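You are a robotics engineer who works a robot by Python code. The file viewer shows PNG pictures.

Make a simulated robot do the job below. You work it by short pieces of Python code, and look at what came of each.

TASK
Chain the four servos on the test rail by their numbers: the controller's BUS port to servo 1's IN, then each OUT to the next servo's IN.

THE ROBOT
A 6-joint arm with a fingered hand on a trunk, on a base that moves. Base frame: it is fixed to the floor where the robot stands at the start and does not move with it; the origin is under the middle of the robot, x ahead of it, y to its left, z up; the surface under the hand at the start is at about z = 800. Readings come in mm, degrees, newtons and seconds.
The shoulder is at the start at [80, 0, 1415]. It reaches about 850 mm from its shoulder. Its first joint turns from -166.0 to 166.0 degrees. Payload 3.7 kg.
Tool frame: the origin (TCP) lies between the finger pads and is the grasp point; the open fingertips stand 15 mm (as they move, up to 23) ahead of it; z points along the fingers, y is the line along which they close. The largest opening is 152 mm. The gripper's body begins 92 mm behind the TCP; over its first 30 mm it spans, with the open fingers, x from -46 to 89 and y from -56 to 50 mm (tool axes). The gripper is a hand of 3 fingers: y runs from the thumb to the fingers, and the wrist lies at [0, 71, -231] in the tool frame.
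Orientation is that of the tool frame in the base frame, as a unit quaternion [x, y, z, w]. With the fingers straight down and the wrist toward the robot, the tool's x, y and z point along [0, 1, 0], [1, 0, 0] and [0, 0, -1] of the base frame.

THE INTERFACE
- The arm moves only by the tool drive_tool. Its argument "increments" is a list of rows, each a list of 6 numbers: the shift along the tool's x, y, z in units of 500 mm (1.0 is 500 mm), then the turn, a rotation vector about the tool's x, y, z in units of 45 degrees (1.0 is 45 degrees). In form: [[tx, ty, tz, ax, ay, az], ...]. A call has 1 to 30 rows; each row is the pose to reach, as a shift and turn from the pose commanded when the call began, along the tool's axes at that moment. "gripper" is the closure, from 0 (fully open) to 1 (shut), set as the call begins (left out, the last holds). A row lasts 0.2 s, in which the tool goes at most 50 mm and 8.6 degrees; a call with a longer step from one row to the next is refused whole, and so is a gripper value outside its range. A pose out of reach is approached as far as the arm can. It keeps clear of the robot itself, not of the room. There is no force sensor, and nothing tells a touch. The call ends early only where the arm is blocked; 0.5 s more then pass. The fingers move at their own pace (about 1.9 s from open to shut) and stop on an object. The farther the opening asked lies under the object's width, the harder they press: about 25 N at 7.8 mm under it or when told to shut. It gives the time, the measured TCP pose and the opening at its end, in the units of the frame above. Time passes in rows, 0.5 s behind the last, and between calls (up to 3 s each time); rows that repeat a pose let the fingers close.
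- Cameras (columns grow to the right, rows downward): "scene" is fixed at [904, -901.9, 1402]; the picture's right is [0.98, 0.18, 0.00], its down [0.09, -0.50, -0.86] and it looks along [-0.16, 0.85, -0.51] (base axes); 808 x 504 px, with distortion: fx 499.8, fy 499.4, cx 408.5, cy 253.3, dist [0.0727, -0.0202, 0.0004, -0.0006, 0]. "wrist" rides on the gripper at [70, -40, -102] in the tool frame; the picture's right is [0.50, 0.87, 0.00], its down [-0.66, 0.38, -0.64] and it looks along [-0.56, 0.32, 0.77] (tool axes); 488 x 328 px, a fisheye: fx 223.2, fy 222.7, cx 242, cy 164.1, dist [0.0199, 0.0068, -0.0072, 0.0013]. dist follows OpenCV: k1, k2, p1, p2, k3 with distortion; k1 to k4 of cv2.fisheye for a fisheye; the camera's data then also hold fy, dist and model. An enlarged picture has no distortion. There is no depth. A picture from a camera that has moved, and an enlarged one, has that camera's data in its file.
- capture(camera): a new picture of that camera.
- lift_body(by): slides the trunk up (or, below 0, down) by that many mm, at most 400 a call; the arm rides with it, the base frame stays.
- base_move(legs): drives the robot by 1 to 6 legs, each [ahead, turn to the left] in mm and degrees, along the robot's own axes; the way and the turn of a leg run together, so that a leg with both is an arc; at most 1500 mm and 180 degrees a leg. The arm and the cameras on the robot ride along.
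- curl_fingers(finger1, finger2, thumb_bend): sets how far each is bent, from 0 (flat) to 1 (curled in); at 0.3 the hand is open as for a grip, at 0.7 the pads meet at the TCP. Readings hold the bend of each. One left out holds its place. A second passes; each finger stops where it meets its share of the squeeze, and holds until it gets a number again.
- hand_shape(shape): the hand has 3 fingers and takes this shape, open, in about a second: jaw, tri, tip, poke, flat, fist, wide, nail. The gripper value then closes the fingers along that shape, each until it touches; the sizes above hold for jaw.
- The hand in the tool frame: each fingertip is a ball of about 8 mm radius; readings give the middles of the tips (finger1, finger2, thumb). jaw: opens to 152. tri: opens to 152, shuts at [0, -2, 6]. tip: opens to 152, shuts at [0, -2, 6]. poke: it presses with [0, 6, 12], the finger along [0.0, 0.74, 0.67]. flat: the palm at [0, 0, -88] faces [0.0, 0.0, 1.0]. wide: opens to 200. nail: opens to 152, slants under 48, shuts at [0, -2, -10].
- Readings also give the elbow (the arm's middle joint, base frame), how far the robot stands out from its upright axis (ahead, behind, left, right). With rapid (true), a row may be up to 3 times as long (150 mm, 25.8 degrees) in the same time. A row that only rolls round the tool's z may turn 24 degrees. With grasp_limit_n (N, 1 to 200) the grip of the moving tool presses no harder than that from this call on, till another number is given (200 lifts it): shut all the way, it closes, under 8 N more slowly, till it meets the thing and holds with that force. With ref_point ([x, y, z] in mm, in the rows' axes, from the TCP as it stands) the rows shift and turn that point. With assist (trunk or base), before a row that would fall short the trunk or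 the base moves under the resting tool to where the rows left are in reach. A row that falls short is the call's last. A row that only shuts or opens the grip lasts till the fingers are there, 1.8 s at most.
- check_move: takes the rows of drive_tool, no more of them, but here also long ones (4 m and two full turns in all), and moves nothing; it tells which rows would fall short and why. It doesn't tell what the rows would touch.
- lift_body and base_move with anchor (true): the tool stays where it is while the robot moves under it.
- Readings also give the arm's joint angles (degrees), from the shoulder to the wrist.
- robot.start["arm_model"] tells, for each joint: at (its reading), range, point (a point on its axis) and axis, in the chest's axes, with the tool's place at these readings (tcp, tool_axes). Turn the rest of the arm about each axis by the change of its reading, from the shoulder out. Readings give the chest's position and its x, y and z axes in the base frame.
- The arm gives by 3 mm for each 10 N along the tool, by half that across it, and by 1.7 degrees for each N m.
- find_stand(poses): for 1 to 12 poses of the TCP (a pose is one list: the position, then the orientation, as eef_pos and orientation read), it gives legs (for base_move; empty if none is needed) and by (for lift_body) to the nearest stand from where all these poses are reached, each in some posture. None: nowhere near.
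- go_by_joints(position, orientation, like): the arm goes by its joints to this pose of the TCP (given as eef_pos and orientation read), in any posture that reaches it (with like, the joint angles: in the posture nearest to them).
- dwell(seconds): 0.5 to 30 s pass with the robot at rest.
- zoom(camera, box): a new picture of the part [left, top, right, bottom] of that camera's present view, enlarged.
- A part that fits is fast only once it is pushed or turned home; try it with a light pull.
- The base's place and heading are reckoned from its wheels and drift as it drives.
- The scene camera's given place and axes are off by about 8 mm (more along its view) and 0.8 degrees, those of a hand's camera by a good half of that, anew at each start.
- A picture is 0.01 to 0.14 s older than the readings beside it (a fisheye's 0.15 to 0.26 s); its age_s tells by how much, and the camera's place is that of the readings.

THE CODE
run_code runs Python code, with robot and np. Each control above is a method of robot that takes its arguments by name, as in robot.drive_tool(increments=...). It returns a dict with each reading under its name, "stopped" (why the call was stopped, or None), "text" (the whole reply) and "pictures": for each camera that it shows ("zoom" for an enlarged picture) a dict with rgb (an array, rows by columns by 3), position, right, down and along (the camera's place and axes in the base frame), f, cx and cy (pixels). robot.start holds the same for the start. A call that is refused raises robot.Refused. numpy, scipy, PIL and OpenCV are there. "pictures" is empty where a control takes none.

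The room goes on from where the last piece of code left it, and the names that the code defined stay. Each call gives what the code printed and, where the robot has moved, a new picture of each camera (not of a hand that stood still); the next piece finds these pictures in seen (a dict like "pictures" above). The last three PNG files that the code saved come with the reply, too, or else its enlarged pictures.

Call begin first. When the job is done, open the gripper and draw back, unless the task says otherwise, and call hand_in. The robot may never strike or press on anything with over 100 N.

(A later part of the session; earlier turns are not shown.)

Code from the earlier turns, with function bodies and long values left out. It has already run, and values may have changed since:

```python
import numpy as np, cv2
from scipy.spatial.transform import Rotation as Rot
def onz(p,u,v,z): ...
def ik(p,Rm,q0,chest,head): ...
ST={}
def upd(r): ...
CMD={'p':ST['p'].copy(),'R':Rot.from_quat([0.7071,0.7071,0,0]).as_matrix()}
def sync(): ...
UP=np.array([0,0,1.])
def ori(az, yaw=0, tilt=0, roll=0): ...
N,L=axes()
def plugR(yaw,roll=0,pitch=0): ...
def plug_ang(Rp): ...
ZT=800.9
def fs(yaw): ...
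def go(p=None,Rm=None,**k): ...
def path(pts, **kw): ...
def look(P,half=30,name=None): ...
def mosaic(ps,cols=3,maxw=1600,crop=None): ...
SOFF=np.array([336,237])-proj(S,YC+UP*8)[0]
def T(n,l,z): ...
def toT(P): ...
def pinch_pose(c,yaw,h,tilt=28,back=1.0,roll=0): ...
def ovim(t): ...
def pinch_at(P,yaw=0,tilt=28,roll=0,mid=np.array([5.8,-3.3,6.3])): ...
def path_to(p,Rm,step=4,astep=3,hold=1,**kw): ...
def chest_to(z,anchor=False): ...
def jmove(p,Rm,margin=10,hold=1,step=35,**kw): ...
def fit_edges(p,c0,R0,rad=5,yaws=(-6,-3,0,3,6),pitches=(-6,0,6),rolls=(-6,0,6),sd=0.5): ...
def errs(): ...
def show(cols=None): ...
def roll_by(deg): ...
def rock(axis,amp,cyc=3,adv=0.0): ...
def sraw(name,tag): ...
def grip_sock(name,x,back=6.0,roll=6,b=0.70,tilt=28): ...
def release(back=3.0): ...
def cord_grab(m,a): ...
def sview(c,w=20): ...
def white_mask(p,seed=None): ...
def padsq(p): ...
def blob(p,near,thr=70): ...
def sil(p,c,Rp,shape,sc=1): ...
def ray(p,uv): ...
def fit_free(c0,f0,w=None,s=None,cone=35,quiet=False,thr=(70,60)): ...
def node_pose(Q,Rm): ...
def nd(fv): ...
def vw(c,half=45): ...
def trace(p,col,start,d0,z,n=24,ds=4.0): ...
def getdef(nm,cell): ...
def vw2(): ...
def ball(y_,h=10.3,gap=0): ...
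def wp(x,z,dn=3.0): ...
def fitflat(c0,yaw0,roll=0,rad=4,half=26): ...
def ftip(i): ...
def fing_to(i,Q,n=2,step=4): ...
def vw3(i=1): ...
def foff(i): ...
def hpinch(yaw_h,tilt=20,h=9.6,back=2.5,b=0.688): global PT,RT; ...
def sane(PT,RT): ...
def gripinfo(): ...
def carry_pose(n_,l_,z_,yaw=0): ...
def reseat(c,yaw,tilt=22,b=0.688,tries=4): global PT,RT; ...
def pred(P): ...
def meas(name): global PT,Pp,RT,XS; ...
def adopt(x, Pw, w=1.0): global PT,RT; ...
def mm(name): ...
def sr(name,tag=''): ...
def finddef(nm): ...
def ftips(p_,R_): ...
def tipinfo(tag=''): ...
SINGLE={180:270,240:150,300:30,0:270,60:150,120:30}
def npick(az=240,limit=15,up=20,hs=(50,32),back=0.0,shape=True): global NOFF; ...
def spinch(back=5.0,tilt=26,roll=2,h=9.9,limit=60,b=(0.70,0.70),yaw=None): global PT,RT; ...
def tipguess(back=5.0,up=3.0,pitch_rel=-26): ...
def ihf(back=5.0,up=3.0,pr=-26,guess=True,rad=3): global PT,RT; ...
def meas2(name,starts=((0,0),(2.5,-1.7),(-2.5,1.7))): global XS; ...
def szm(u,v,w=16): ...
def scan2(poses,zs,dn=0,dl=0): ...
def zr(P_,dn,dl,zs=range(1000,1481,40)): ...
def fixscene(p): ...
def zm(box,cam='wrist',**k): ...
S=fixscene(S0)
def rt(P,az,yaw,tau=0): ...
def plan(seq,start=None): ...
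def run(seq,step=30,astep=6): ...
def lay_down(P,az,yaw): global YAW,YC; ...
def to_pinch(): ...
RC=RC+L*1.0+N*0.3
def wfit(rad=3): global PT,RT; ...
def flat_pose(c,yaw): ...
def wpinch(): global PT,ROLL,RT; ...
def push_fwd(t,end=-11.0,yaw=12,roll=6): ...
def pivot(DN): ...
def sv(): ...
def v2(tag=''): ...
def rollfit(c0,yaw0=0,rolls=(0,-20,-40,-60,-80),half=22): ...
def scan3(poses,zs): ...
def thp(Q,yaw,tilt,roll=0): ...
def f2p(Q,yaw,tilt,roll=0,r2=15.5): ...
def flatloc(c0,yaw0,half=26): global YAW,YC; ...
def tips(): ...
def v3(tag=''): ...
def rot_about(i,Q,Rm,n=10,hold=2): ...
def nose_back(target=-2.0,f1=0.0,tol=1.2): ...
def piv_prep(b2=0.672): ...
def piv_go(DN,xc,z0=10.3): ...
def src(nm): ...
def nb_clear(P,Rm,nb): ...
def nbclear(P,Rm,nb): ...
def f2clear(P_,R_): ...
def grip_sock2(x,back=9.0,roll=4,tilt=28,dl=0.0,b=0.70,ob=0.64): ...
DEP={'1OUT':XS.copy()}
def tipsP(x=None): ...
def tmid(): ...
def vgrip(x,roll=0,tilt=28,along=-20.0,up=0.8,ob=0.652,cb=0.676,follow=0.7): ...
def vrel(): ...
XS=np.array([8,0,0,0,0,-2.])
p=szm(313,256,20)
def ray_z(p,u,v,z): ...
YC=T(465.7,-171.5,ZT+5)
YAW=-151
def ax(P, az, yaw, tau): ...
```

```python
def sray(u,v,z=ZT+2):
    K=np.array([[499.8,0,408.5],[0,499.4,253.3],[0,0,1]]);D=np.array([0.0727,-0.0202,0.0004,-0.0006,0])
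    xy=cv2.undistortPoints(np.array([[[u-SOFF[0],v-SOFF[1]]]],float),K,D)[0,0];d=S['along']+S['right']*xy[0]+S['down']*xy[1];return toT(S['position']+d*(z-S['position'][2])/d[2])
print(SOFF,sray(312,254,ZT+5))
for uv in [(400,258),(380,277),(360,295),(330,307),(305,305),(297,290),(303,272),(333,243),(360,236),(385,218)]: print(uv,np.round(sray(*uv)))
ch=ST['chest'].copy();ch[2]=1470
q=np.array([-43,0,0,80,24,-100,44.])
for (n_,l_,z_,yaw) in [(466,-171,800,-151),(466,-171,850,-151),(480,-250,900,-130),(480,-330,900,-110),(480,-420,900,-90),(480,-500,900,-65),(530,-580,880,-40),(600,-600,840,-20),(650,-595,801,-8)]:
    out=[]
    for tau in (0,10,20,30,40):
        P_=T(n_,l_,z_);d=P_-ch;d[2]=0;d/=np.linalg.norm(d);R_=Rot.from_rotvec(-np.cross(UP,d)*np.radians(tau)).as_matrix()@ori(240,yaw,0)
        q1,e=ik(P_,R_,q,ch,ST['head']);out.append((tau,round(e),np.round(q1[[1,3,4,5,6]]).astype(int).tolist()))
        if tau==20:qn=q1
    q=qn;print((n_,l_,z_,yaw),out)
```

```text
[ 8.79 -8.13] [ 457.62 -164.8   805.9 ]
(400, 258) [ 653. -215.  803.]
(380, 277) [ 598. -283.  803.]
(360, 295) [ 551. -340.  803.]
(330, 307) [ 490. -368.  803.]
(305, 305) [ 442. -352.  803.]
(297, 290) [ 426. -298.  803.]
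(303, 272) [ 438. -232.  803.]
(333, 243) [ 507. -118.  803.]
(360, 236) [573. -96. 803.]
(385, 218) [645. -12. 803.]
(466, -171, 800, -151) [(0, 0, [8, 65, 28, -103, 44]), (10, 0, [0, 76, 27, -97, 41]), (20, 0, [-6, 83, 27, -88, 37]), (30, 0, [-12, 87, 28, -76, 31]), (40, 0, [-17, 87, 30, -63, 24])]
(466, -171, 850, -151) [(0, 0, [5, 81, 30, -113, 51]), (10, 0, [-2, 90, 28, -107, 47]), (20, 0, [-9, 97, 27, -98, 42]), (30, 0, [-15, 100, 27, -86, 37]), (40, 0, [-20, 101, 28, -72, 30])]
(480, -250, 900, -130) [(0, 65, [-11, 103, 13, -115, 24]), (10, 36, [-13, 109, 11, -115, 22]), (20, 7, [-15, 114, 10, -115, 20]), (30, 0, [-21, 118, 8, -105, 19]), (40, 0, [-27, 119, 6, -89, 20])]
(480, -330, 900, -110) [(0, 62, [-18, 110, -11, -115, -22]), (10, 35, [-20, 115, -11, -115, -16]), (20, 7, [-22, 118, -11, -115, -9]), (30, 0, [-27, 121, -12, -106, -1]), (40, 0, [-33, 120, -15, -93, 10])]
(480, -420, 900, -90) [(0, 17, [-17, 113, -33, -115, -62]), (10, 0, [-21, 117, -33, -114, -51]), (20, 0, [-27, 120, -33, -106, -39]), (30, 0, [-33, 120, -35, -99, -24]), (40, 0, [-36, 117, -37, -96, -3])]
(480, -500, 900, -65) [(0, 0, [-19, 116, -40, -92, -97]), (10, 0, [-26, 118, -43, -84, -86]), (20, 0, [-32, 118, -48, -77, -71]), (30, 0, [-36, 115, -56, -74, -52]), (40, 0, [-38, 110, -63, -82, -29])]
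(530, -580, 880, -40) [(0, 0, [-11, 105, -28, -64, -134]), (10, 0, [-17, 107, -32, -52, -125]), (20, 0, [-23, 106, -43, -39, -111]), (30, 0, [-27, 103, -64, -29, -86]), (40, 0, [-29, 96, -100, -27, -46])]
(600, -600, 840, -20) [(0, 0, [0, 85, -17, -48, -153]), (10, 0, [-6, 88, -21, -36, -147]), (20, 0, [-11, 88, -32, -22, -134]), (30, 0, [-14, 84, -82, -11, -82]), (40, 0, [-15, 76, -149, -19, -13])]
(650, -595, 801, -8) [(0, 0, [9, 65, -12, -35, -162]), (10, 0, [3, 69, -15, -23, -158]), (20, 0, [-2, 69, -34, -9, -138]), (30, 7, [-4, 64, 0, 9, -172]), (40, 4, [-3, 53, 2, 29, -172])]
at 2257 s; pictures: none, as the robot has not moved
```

```python
chest_to(1472)
jmove(*rt(T(520,-190,ZT+85),240,-151,20))
upd(robot.hand_shape(shape='nail'))
go(*rt(YC+UP*55,240,-151,10),hold=8,gripper=0.72,grasp_limit_n=30,quiet=True)
go(YC+UP*40,ori(240,-151,0),hold=3,quiet=True)
p=look(YC,36);t=fit_edges(p,YC,plugR(YAW,0),rad=8,yaws=(-8,0,8),pitches=(0,),rolls=(0,),sd=0.3);print(toT(t[1]),plug_ang(t[2]),t[3]['score'])
mosaic([ovim(t)],cols=1)
```

```text
tcp(T) [ 683.32 -224.87  946.1 ] err [0. 0. 0.] 0.00 deg q [ -36.2   13.3    0.    89.   -29.4 -114.6  -24.3] open 20.9
chest [ 362.  -285.5 1472.8]
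jmove rows 11 try 0 clear 49 q [ -36.   -5.    0.  100.   24. -108.   38.]
[ 460.83 -173.11  805.72] [-151.56   -0.15    1.63] 166.4319451548742
at 2265 s; pictures: scene, wrist, m303.png
```

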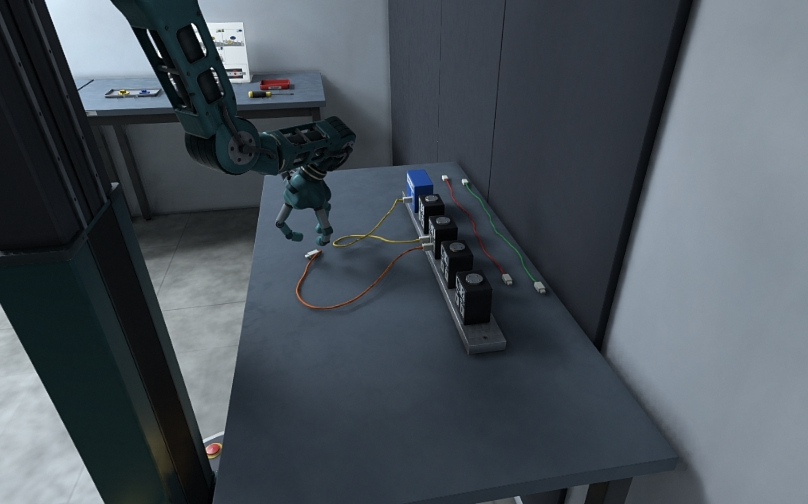

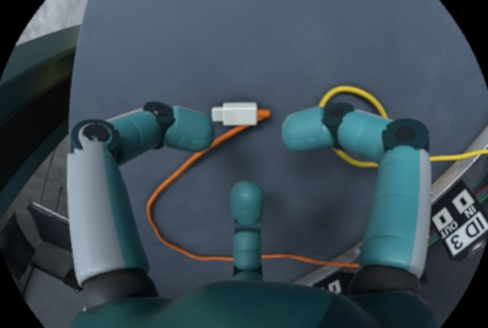

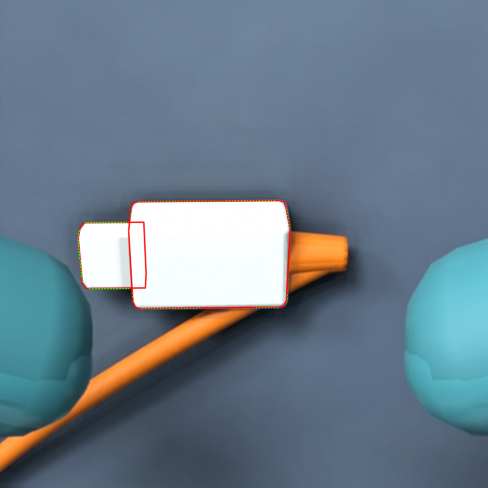

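```python
YC=t[1].copy();YC[2]=ZT+5;YAW=plug_ang(t[2])[0]
upd(robot.curl_fingers(finger1=0.0,finger2=0.55,thumb_bend=0.0));upd(robot.dwell(seconds=2.0));TT=np.array(ST['r']['fingertips'][1]);print(ST['r']['fingertips'])
f_,s_=fs(YAW);C0=YC.copy();C0[2]=ZT
def pf(x,y,z): return C0+f_*x+s_*y+UP*z
Rh=ori(240,YAW,0)
go(pf(27,11,30)-Rh@TT,Rh,step=8,hold=1,quiet=True);fing_to(1,pf(27,11,16),1);fing_to(1,pf(27,11,9.3),2);off=CMD['p']+Rh@TT-ftip(1)
pts=[(pf(22,13,9.3),0),(pf(16,14,9.3),0)]
cx=-14.0
for a in np.arange(8,50,7):
    a0=np.arctan2(14,16-cx)-np.radians(a);r=np.hypot(14,16-cx)-a*0.03;pts.append((pf(cx+r*np.cos(a0),r*np.sin(a0),9.3),a*0.5))
path([(Q+off-ori(240,YAW-a,0)@TT,ori(240,YAW-a,0)) for Q,a in pts+[pts[-1]]*2]);upd(robot.dwell(seconds=0.5))
p=look(YC,45);mosaic([p['rgb']],cols=1);print(errs(),ST['q'])
```

```text
[[98.6, 56.4, -11.2], [-32.1, 18.4, 7.0], [0.1, -115.8, -15.1]]
finger at [ 1.6  -0.23 -0.05] [-32.1, 18.4, 7.0]
finger at [-0.12  0.55  0.12] [-32.1, 18.4, 7.0]
(array([ 0.62,  1.5 , -0.71]), array([ 0.  ,  0.  , -0.06])) [-49.8   4.2   0.   74.2  38.  -91.7  69.7]
at 2275 s; pictures: scene, wrist, m304.png
```

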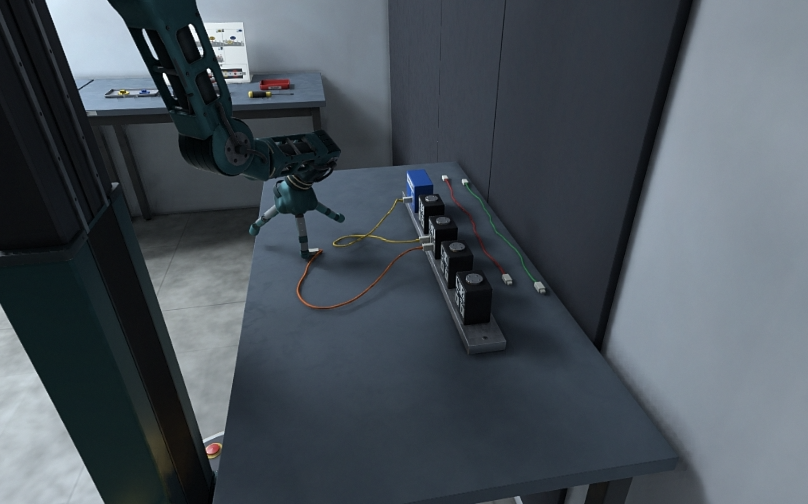

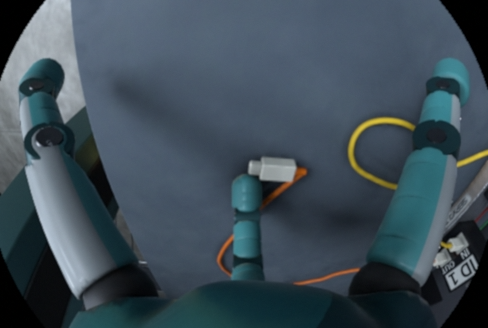

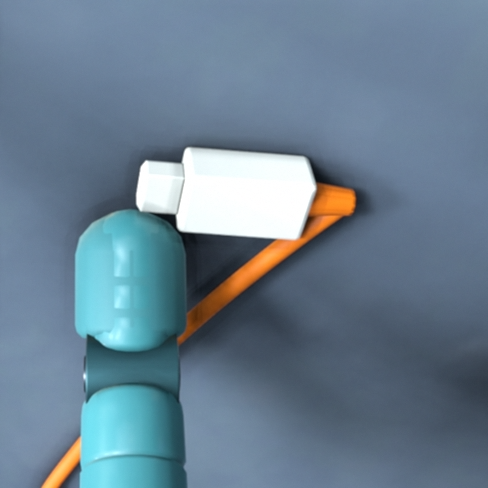

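```python
Q=ftip(1);y0=YAW-24.5-8
def arc_push(y0,deg,rad=36):
    Q=ftip(1);R0=CMD['R'].copy();p0=CMD['p'].copy();f_,s_=fs(y0);piv=Q-f_*rad-s_*12
    pts=[]
    for a in np.arange(6,deg+1,6):
        Rz=Rot.from_rotvec(-UP*np.radians(a)).as_matrix();Rh=Rot.from_rotvec(-UP*np.radians(a*0.5)).as_matrix()@R0
        Qn=piv+Rz@(Q-piv)*np.array([1-a*0.002,1-a*0.002,1]);pts.append((Qn+(p0+R0@TT-Q)-Rh@TT,Rh))
    path(pts+[pts[-1]]*2);upd(robot.dwell(seconds=0.5))
arc_push(y0,42)
a=look(ftip(1),45)['rgb'];sa=sview(ftip(1),26)['rgb']
f_,s_=fs(y0-40);path_to(CMD['p']+s_*6+UP*3,CMD['R'],step=3,hold=1);path_to(CMD['p']+UP*25,CMD['R'],step=6,hold=2);upd(robot.dwell(seconds=1.0))
Q=ftip(1)-UP*28;b=look(Q,45)['rgb'];sb=sview(Q,26)['rgb']
mosaic([a,sa,b,sb],cols=2);print(ST['q'])
```

```text
[-49.8   2.7   0.   82.4  40.  -83.7  89.7]
at 2281 s; pictures: scene, wrist, m305.png
```

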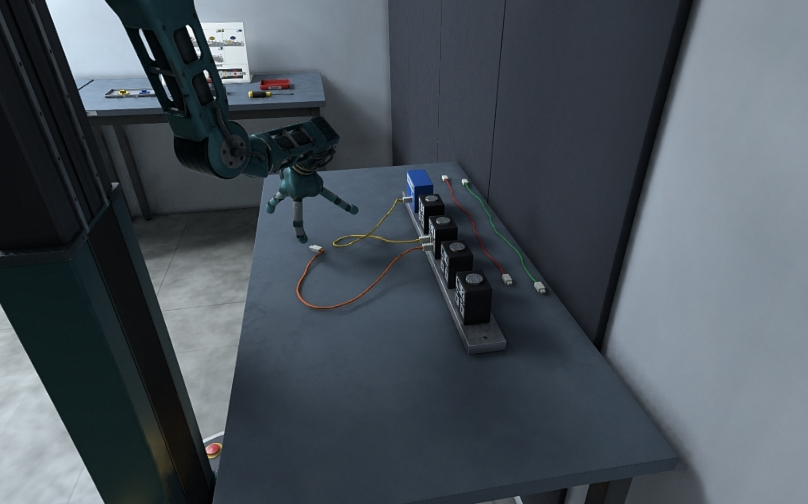

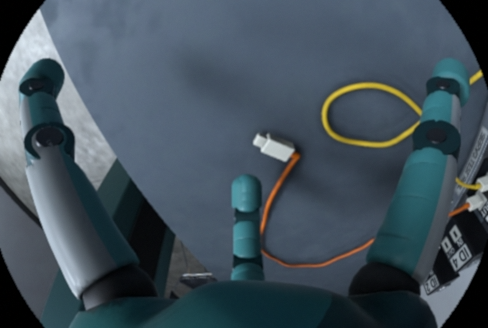

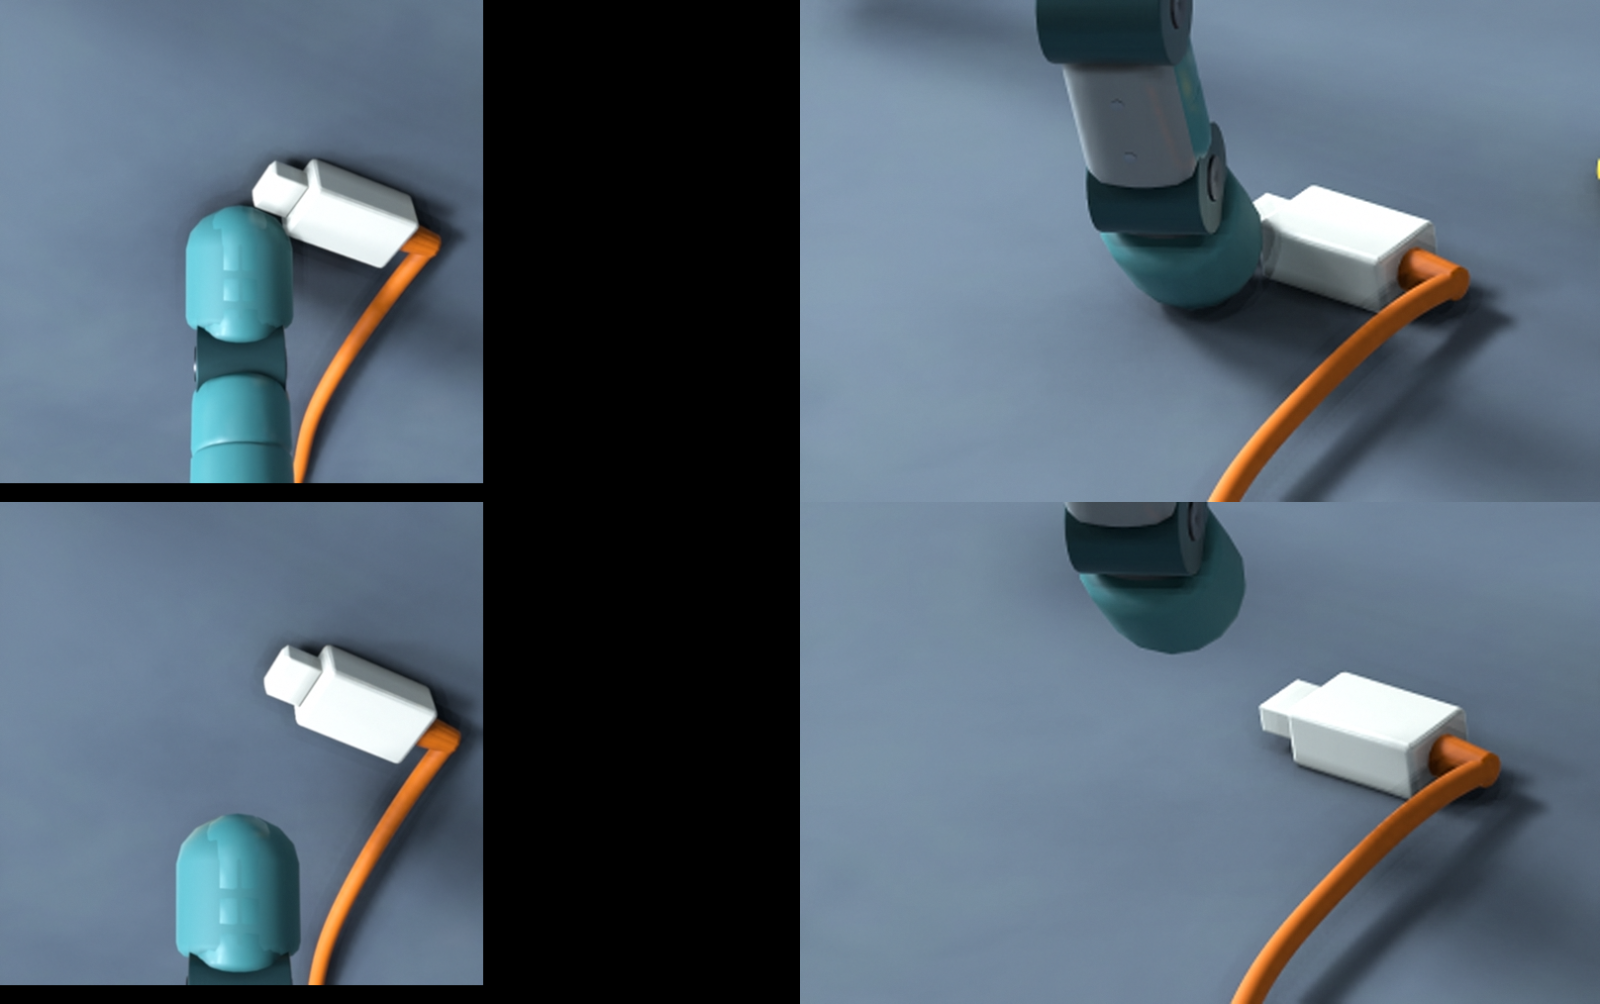

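```python
p=look(Q,45);c0=onz(p,365,205,ZT+5)
t=fit_edges(p,c0,plugR(-222,0),rad=6,yaws=(-10,-5,0,5,10),pitches=(0,),rolls=(0,),sd=0.3);print(toT(t[1]),plug_ang(t[2]),t[3]['score'])
YC=t[1].copy();YC[2]=ZT+5;YAW=plug_ang(t[2])[0]-360
go(YC+UP*50,ori(240,YAW,0),quiet=True)
t2=npick(240,limit=12,hs=(45,32),up=15)
upd(robot.dwell(seconds=0.5));print(ST['q'],YAW)
mosaic([ovim(t),look(ST['p'],36)['rgb'],sview(ST['p'],22)['rgb']],cols=3)
```

```text
[ 468.72 -150.39  806.15] [139.36   0.33   1.03] 140.4104845841362
plug [ 468.96 -150.09  805.82] [139.67   0.22   0.58] 0.023 1.0
plug [ 469.27 -149.91  805.79] [139.88   1.21   0.77] 0.024 1.0
[[13.1, 8.4, -10.3], [-15.7, 8.9, -10.3], [-0.1, -18.1, -11.5]] 18.8
[-44.1  -2.7   0.   81.6  39.8 -65.8 101.8] 139.88160546896233
at 2293 s; pictures: scene, wrist, m306.png
```

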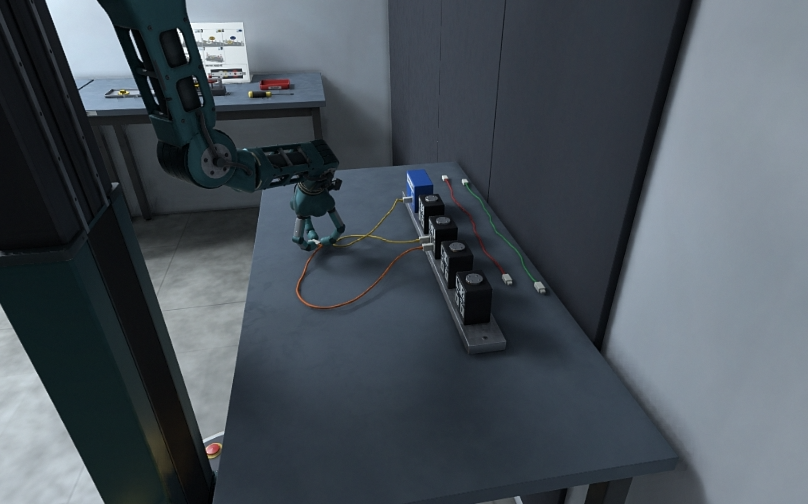

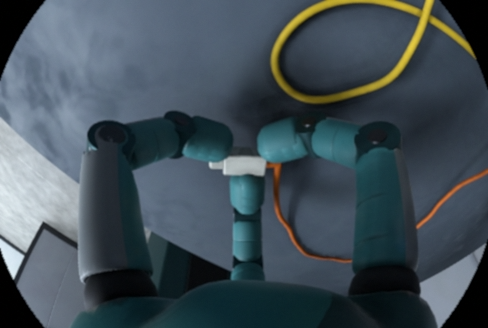

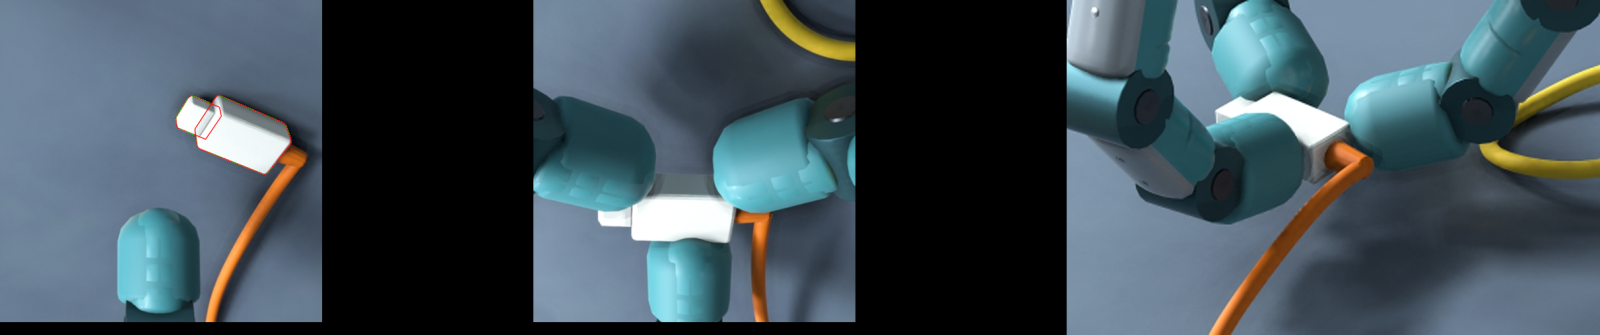

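```python
seq=[rt(T(480,-170,880),240,150,12),rt(T(505,-250,935),240,190,30),rt(T(520,-350,945),240,235,36),rt(T(505,-450,935),240,270,26),rt(T(490,-560,900),240,295,8),rt(T(500,-625,850),240,320,0),rt(T(570,-615,825),240,342,0),rt(T(650,-595,815),240,352,0)]
ok,_=plan(seq);print(ok)
def rows_abs(pts):
    return [list(np.r_[CMD['R'].T@(p-CMD['p'])/500,np.degrees(Rot.from_matrix(CMD['R'].T@Rm).as_rotvec())/45]) for p,Rm in pts]
print(robot.check_move(increments=rows_abs(seq[:5]))['text'][:600])
```

```text
[ 480 -170  880] err 0.0 [-37 -13   0 104  42 -77  89] clear 177
[ 505 -250  935] err 0.0 [ -23  -21    0  122   29 -102   41] clear 180
[ 520 -350  945] err 0.0 [ -22  -26    0  128   -9 -107   -2] clear 184
[ 505 -450  935] err 0.0 [ -12  -28    0  125  -39 -101  -46] clear 184
[ 490 -560  900] err 0.0 [  25  -20    0  114  -40  -75 -103] clear 175
[ 500 -625  850] err 0.0 [  43  -10    0   97  -22  -52 -145] clear 175
[ 570 -615  825] err 0.0 [  37   -3    0   84  -11  -42 -163] clear 123
[ 650 -595  815] err 0.0 [  28    8    0   69  -11  -38 -164] clear 51
True
would fall short: row 3, 4, 5 (row 3: the arm would meet the robot's body; short by 50.0 mm and 25.0 degrees; another posture of the arm reaches the last pose; with assist the robot looks for a place from which the rows are in reach)
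fingertips at the last pose, as now bent (base frame): [[651.0, -332.0, 907.0], [678.0, -322.0, 911.0], [670.0, -353.0, 912.0]]
at 2293 s; pictures: scene, wrist
```

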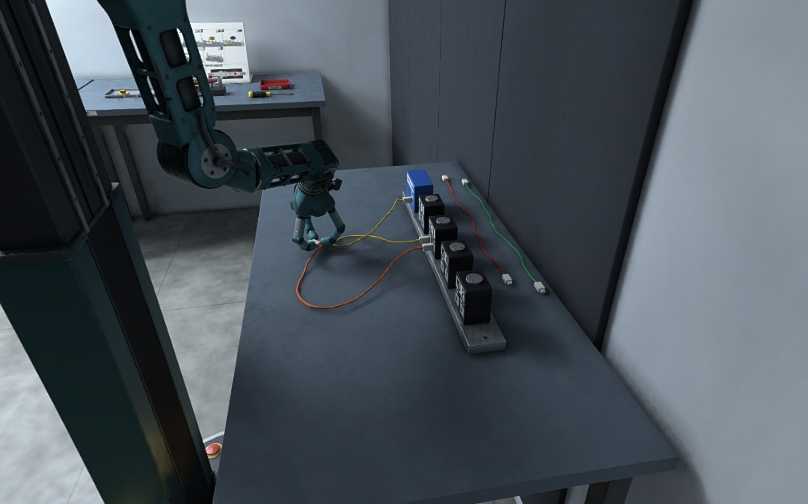

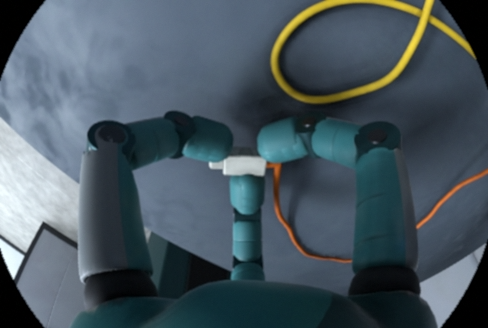

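```python
seq=[rt(T(490,-165,880),240,150,12),rt(T(545,-215,940),240,180,28),rt(T(595,-330,960),240,225,38),rt(T(590,-460,955),240,262,26),rt(T(535,-580,915),240,292,6),rt(T(490,-670,860),240,305,0),rt(T(500,-660,830),240,325,0),rt(T(570,-620,822),240,342,0),rt(T(650,-595,815),240,352,0)]
ok,_=plan(seq);print(ok)
print(robot.check_move(increments=rows_abs(seq[:6]))['text'][:600])
```

```text
[ 490 -165  880] err 0.0 [-37 -11   0 102  42 -77  89] clear 168
[ 545 -215  940] err 0.0 [ -24  -12    0  116   35 -100   53] clear 156
[ 595 -330  960] err 0.0 [ -16  -14    0  122   -3 -111    1] clear 127
[ 590 -460  955] err 0.3 [  -3  -11    0  119  -36 -108  -52] clear 119
[ 535 -580  915] err 0.0 [  25  -10    0  110  -39  -83 -105] clear 122
[ 490 -670  860] err 0.0 [  48   -4    0   93  -27  -58 -135] clear 169
[ 500 -660  830] err 0.0 [  50   -5    0   88  -14  -44 -158] clear 182
[ 570 -620  822] err 0.0 [  38   -2    0   82  -10  -41 -164] clear 122
[ 650 -595  815] err 0.0 [  28    8    0   69  -11  -38 -164] clear 51
True
every row is in reach
fingertips at the last pose, as now bent (base frame): [[692.0, -437.0, 870.0], [717.0, -423.0, 870.0], [715.0, -454.0, 871.0]]
at 2293 s; pictures: scene, wrist
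```

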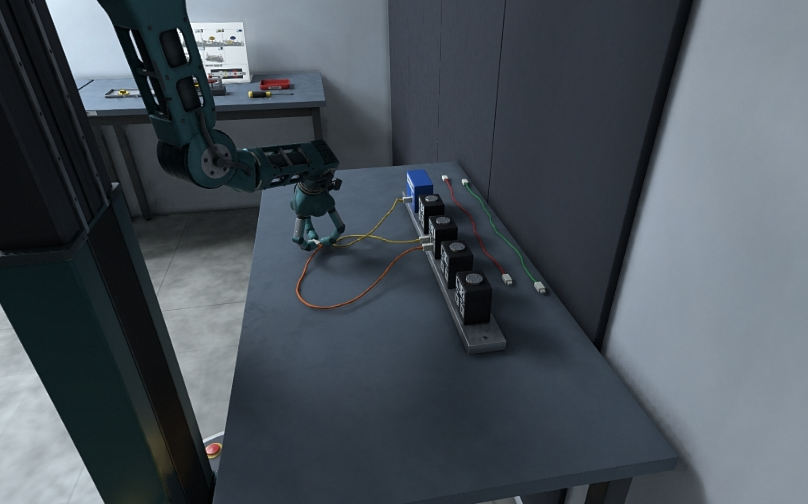

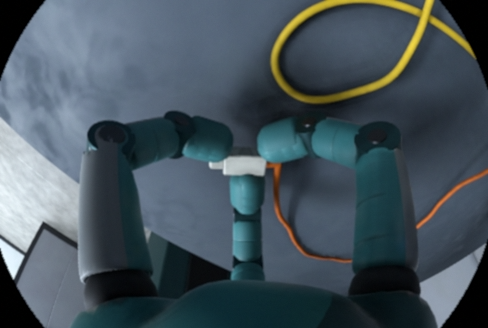

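```python
def scrop(box=(250,170,600,440)):
    return zm(list(box),cam='scene')['rgb']
ims=[]
run(seq[:2],step=20,astep=5);ims.append(scrop())
run(seq[2:3],step=20,astep=5);ims.append(scrop())
run(seq[3:4],step=20,astep=5);ims.append(scrop())
mosaic(ims,cols=2);print(ST['r']['fingertips'])
```

```text
[[13.1, 8.4, -10.3], [-15.7, 8.9, -10.3], [0.7, -17.6, -10.4]]
at 2301 s; pictures: scene, wrist, m307.png
```

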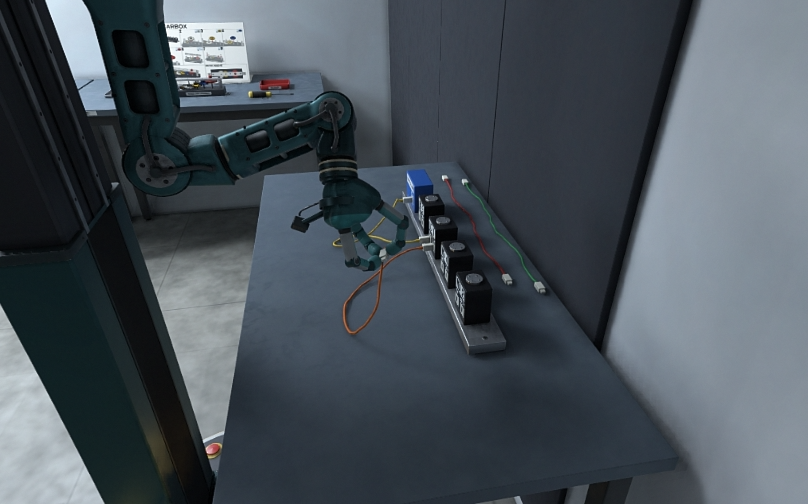

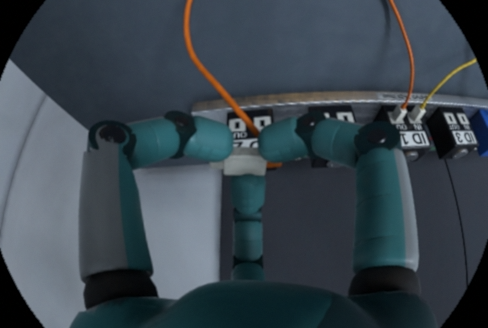

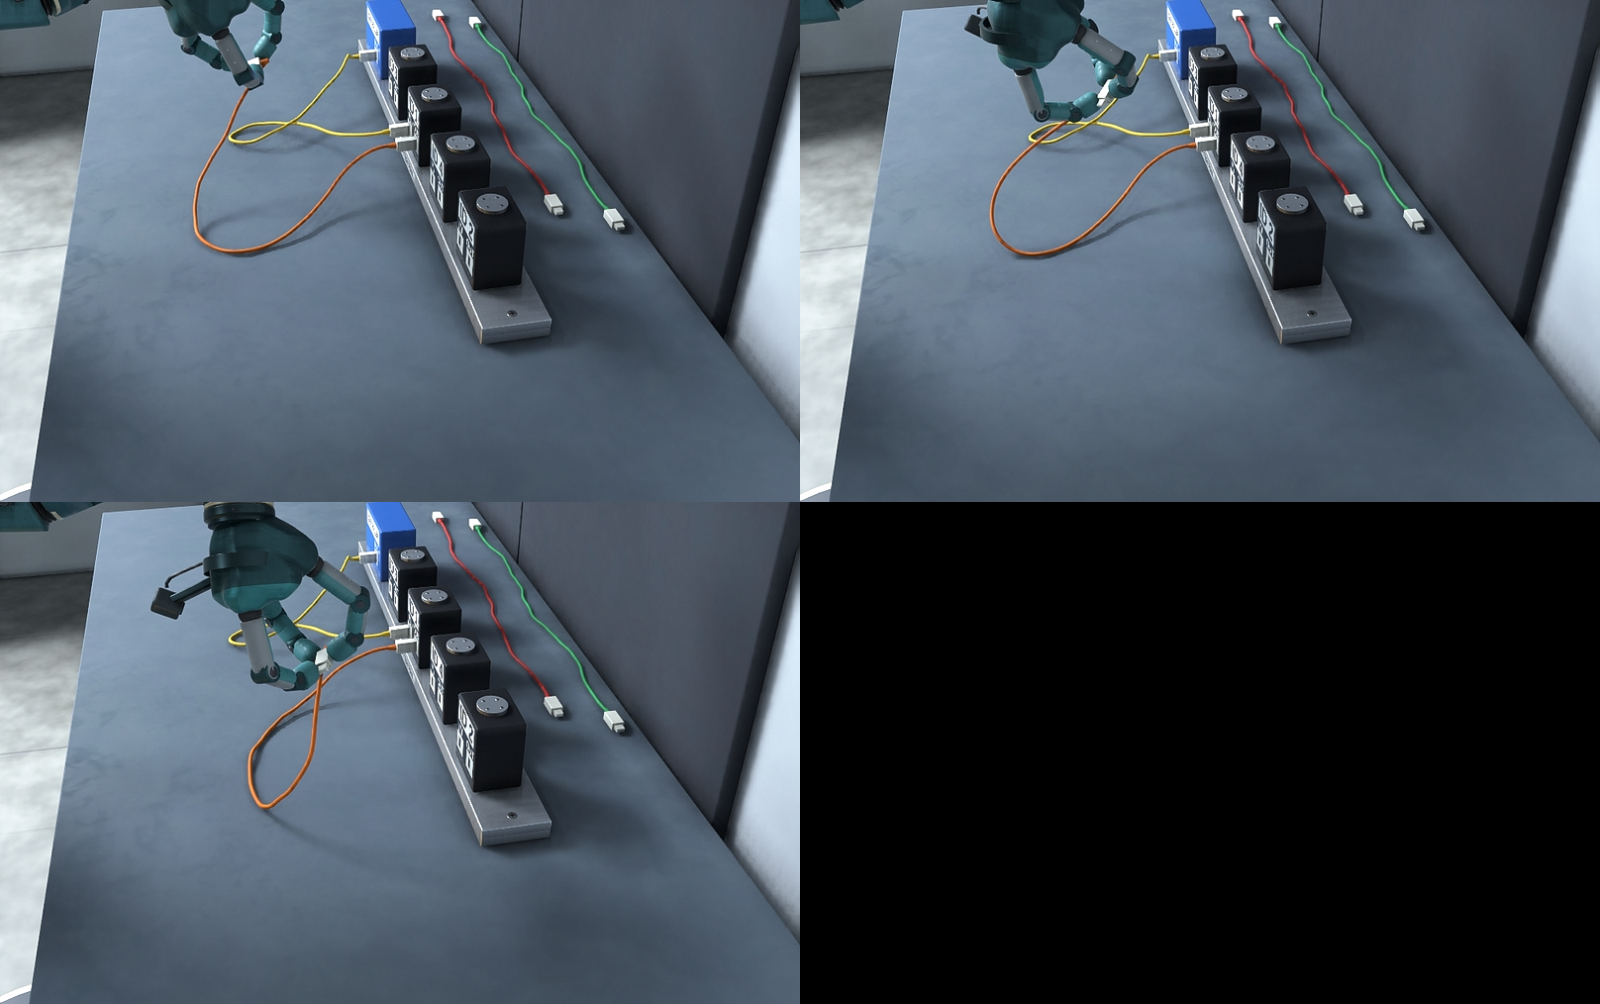

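```python
ims=[]
run(seq[4:5],step=20,astep=5);ims.append(scrop((250,200,650,500)))
run(seq[5:7],step=20,astep=5);ims.append(scrop((250,200,650,500)))
run(seq[7:],step=20,astep=5);ims.append(scrop((250,200,650,500)))
mosaic(ims,cols=2);print(ST['r']['fingertips'])
```

```text
[[13.1, 8.4, -10.3], [-15.7, 8.9, -10.3], [0.7, -17.6, -10.4]]
at 2309 s; pictures: scene, wrist, m308.png
```

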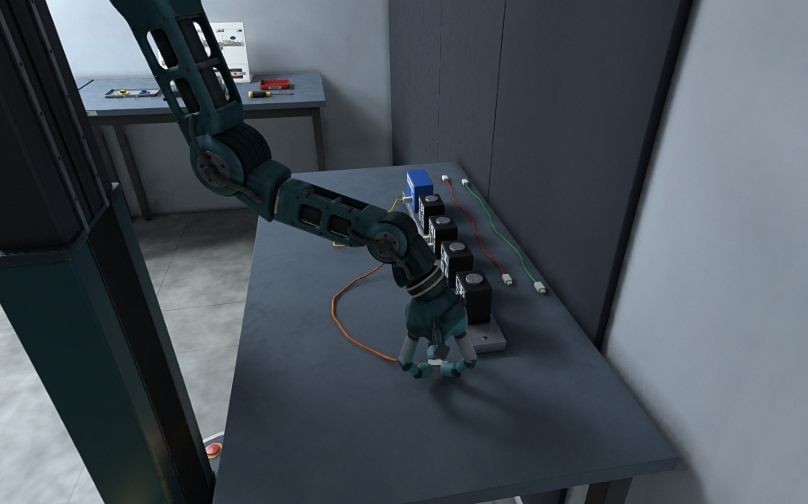

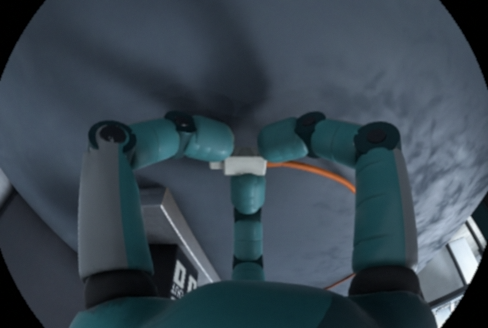

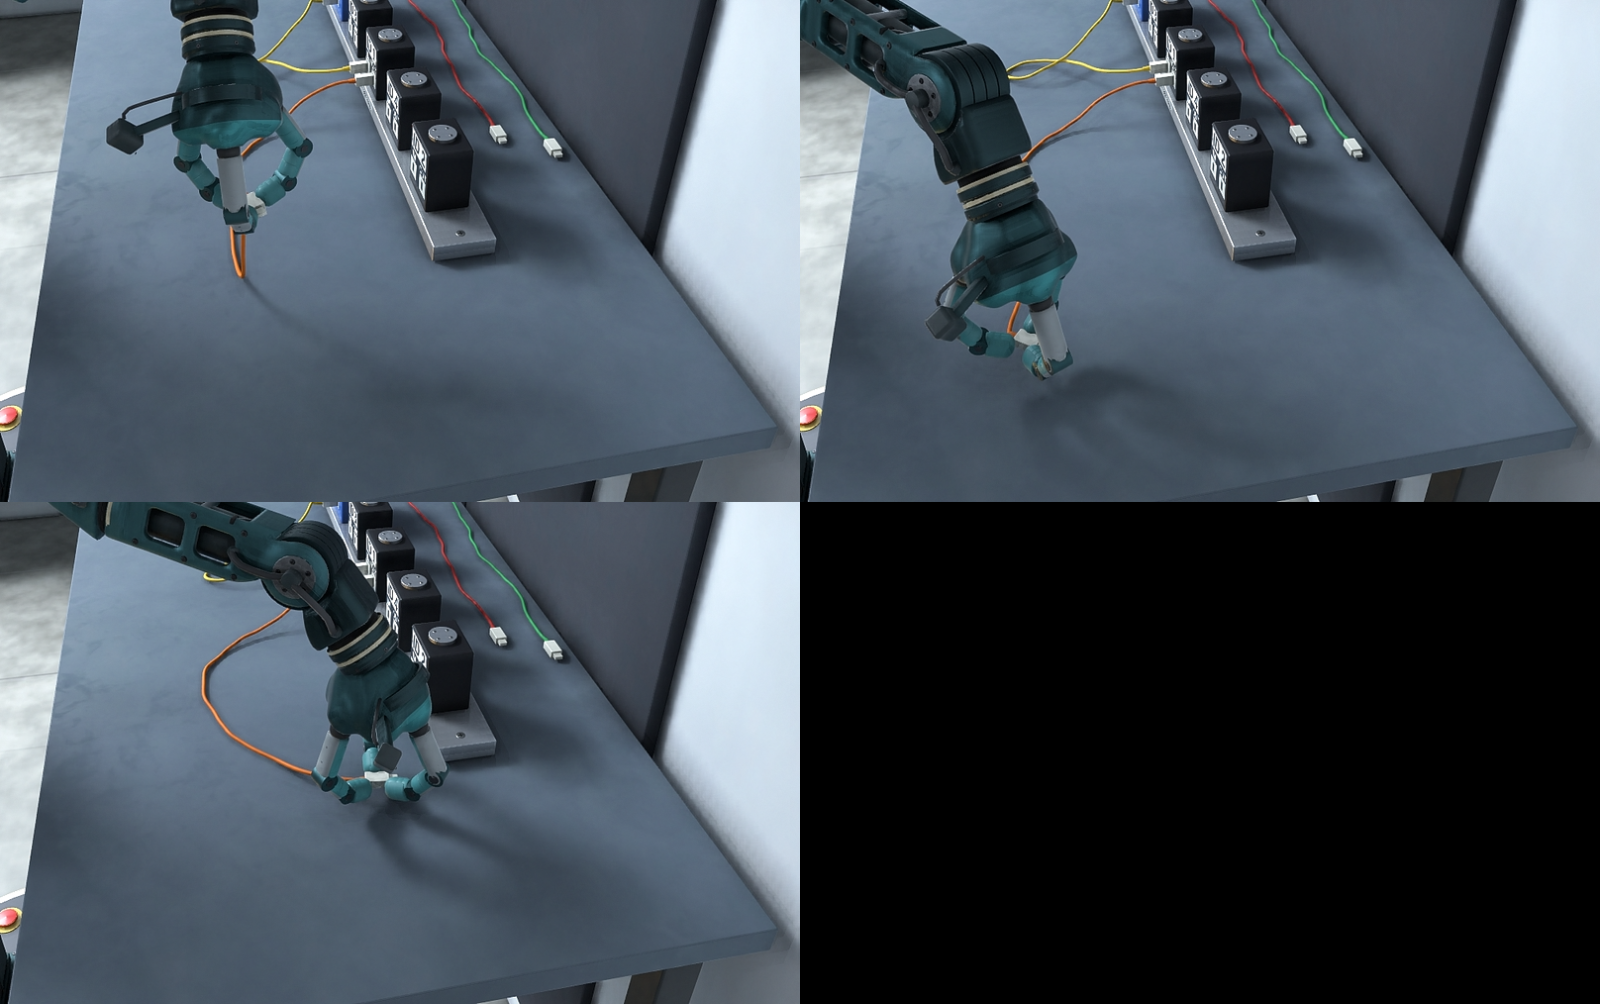

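```python
r=lay_down(T(650,-595,ZT),240,-8)
print(toT(YC),YAW)
seq=[pinch_pose(YC,np.clip(YAW,-25,15),52,tilt=12),('c',1400)];print(plan(seq)[0])
mosaic([ovim(r)],cols=1)
```

```text
plug [ 651.79 -589.8   806.31] [-13.16   0.75  -0.13] 0.015 1.0
[ 651.79 -589.8   806.31] -13.158632378787473
[ 658 -591  861] err 0.0 [ 20  15   0  70 -35 -91 -62] clear 35
chest 1400 err 0.0 [  20   14    0   88  -36 -104  -71]
True
at 2315 s; pictures: scene, wrist, m309.png
```

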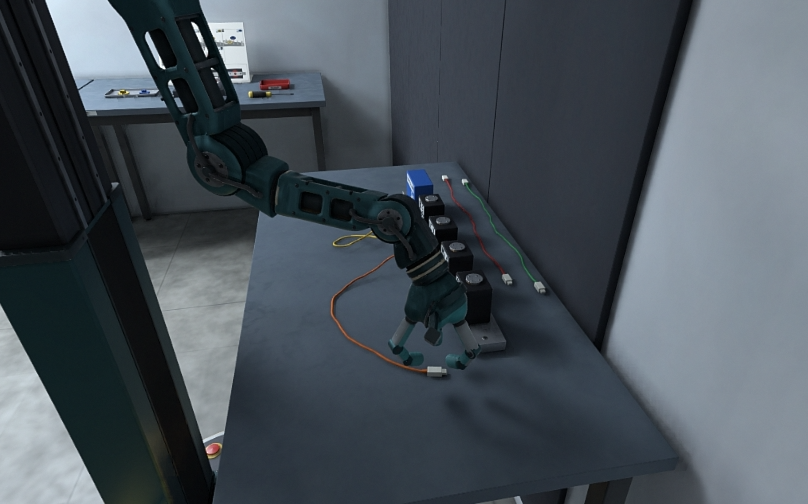

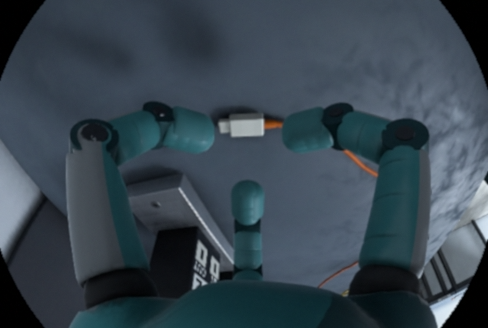

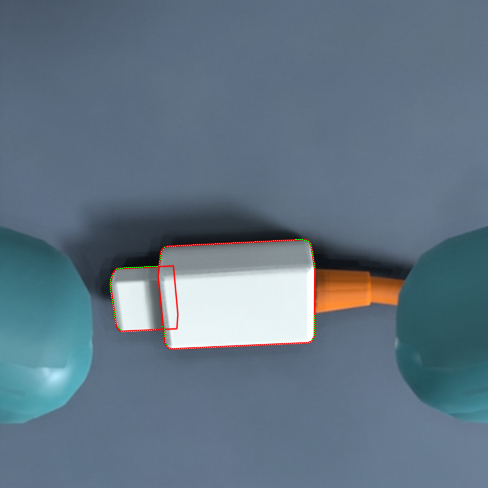

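```python
to_pinch();chest_to(1400,anchor=True);sync()
print(src('finddef'))
import linecache
def grep(s,lo=0,hi=460,mx=3,last=True):
    out=[]
    for k in range(lo,hi):
        t_=''.join(linecache.getlines('code%d'%k))
        if s in t_: out.append((k,t_))
    print([k for k,_ in out])
    for k,t_ in (out[-mx:] if last else out[:mx]): print('-----',k);print(t_[:1800])
grep('flat_pose(',hi=395,mx=2);grep('piv_go(',hi=395,mx=2)
```

```text
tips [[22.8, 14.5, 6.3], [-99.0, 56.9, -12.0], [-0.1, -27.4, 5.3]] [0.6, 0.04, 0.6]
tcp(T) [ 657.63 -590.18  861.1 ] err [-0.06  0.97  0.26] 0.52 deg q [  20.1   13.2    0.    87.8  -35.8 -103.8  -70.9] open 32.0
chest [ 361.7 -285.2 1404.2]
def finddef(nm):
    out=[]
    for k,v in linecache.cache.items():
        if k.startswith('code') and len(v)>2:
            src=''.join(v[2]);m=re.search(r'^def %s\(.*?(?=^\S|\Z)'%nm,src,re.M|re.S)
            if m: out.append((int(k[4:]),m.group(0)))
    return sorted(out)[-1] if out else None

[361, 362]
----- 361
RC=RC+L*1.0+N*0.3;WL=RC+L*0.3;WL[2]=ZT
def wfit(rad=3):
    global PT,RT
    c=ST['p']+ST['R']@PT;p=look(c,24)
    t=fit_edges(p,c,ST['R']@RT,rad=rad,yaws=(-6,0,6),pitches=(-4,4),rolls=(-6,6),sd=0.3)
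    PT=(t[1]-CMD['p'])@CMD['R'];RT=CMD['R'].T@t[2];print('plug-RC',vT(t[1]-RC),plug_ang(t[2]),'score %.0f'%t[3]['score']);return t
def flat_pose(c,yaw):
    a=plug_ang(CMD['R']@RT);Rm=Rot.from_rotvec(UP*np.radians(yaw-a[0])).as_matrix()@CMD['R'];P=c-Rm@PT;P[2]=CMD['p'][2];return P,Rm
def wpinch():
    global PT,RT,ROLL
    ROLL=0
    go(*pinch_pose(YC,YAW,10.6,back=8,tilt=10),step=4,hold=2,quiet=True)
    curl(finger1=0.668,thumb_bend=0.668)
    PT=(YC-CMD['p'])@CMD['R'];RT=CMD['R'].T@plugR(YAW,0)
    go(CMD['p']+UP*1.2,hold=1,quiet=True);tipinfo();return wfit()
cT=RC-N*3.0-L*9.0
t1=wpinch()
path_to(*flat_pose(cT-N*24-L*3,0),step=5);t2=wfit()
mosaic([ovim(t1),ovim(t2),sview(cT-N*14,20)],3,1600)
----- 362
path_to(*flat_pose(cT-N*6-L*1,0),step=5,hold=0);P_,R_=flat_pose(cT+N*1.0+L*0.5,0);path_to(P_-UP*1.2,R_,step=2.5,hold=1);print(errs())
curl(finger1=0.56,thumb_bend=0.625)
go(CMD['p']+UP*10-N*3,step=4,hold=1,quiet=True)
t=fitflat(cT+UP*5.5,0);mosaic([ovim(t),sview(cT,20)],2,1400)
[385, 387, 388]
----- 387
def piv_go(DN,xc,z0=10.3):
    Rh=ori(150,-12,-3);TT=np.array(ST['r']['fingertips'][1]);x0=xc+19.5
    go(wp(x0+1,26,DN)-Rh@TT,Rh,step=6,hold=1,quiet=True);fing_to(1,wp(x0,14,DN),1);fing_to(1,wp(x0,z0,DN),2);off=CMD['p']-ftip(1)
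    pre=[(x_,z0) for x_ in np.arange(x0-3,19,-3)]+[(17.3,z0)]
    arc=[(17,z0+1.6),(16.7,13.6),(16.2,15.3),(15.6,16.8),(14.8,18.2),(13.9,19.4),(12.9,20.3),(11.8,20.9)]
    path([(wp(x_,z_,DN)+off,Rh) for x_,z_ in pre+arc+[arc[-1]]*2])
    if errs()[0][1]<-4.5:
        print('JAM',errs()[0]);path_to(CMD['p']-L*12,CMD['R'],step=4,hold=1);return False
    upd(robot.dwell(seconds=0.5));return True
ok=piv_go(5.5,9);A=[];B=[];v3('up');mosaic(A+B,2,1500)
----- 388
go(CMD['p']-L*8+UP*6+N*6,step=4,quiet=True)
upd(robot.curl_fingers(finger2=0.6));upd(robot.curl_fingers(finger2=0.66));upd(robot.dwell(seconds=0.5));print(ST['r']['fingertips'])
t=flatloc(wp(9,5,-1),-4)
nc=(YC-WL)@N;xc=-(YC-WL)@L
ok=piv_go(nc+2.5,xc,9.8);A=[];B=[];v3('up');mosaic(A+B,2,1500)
at 2323 s; pictures: scene, wrist
```

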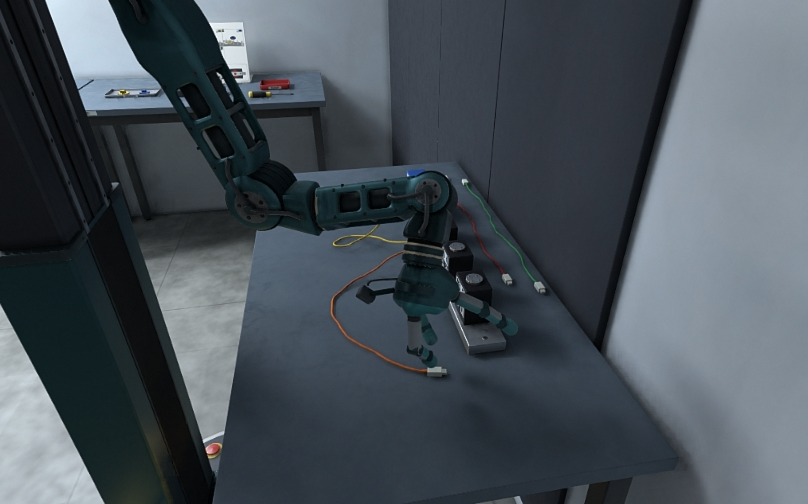

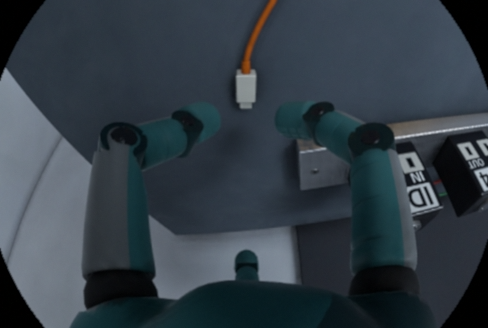

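```python
upd(robot.drive_tool(increments=[[0]*6],grasp_limit_n=30))
t0=flatloc(YC,YAW)
cT=RC-N*2.0-L*9.0
t1=wpinch()
path_to(*flat_pose(cT-N*24-L*3,0),step=5);upd(robot.dwell(seconds=0.5));t2=wfit()
mosaic([ovim(t1),ovim(t2),sview(cT-N*14,20)],3,1600)
```

```text
plug-RC [-67.83 -32.64   5.03] on table [-68.12 -32.58   5.5 ] [-13.03  -0.13  -0.91] score 200
tips [[13.6, 8.7, 5.8], [-99.0, 56.9, -12.0], [-0.2, -16.0, 6.6]] [0.66, 0.04, 0.66]
 [13.6  8.7  5.8] [  0.  -14.9   6.1] [0.66, 0.04, 0.66] d 27.2 roll 0.2 yaw -13.1 z [np.float64(12.9), np.float64(12.8)] [0.07 0.1  0.51]
plug-RC [-67.14 -32.65   8.01] [-14.25   6.52  -1.8 ] score 117
plug-RC [-26.08 -11.9    6.84] [-0.48  6.3  -1.9 ] score 104
at 2331 s; pictures: scene, wrist, m310.png
```

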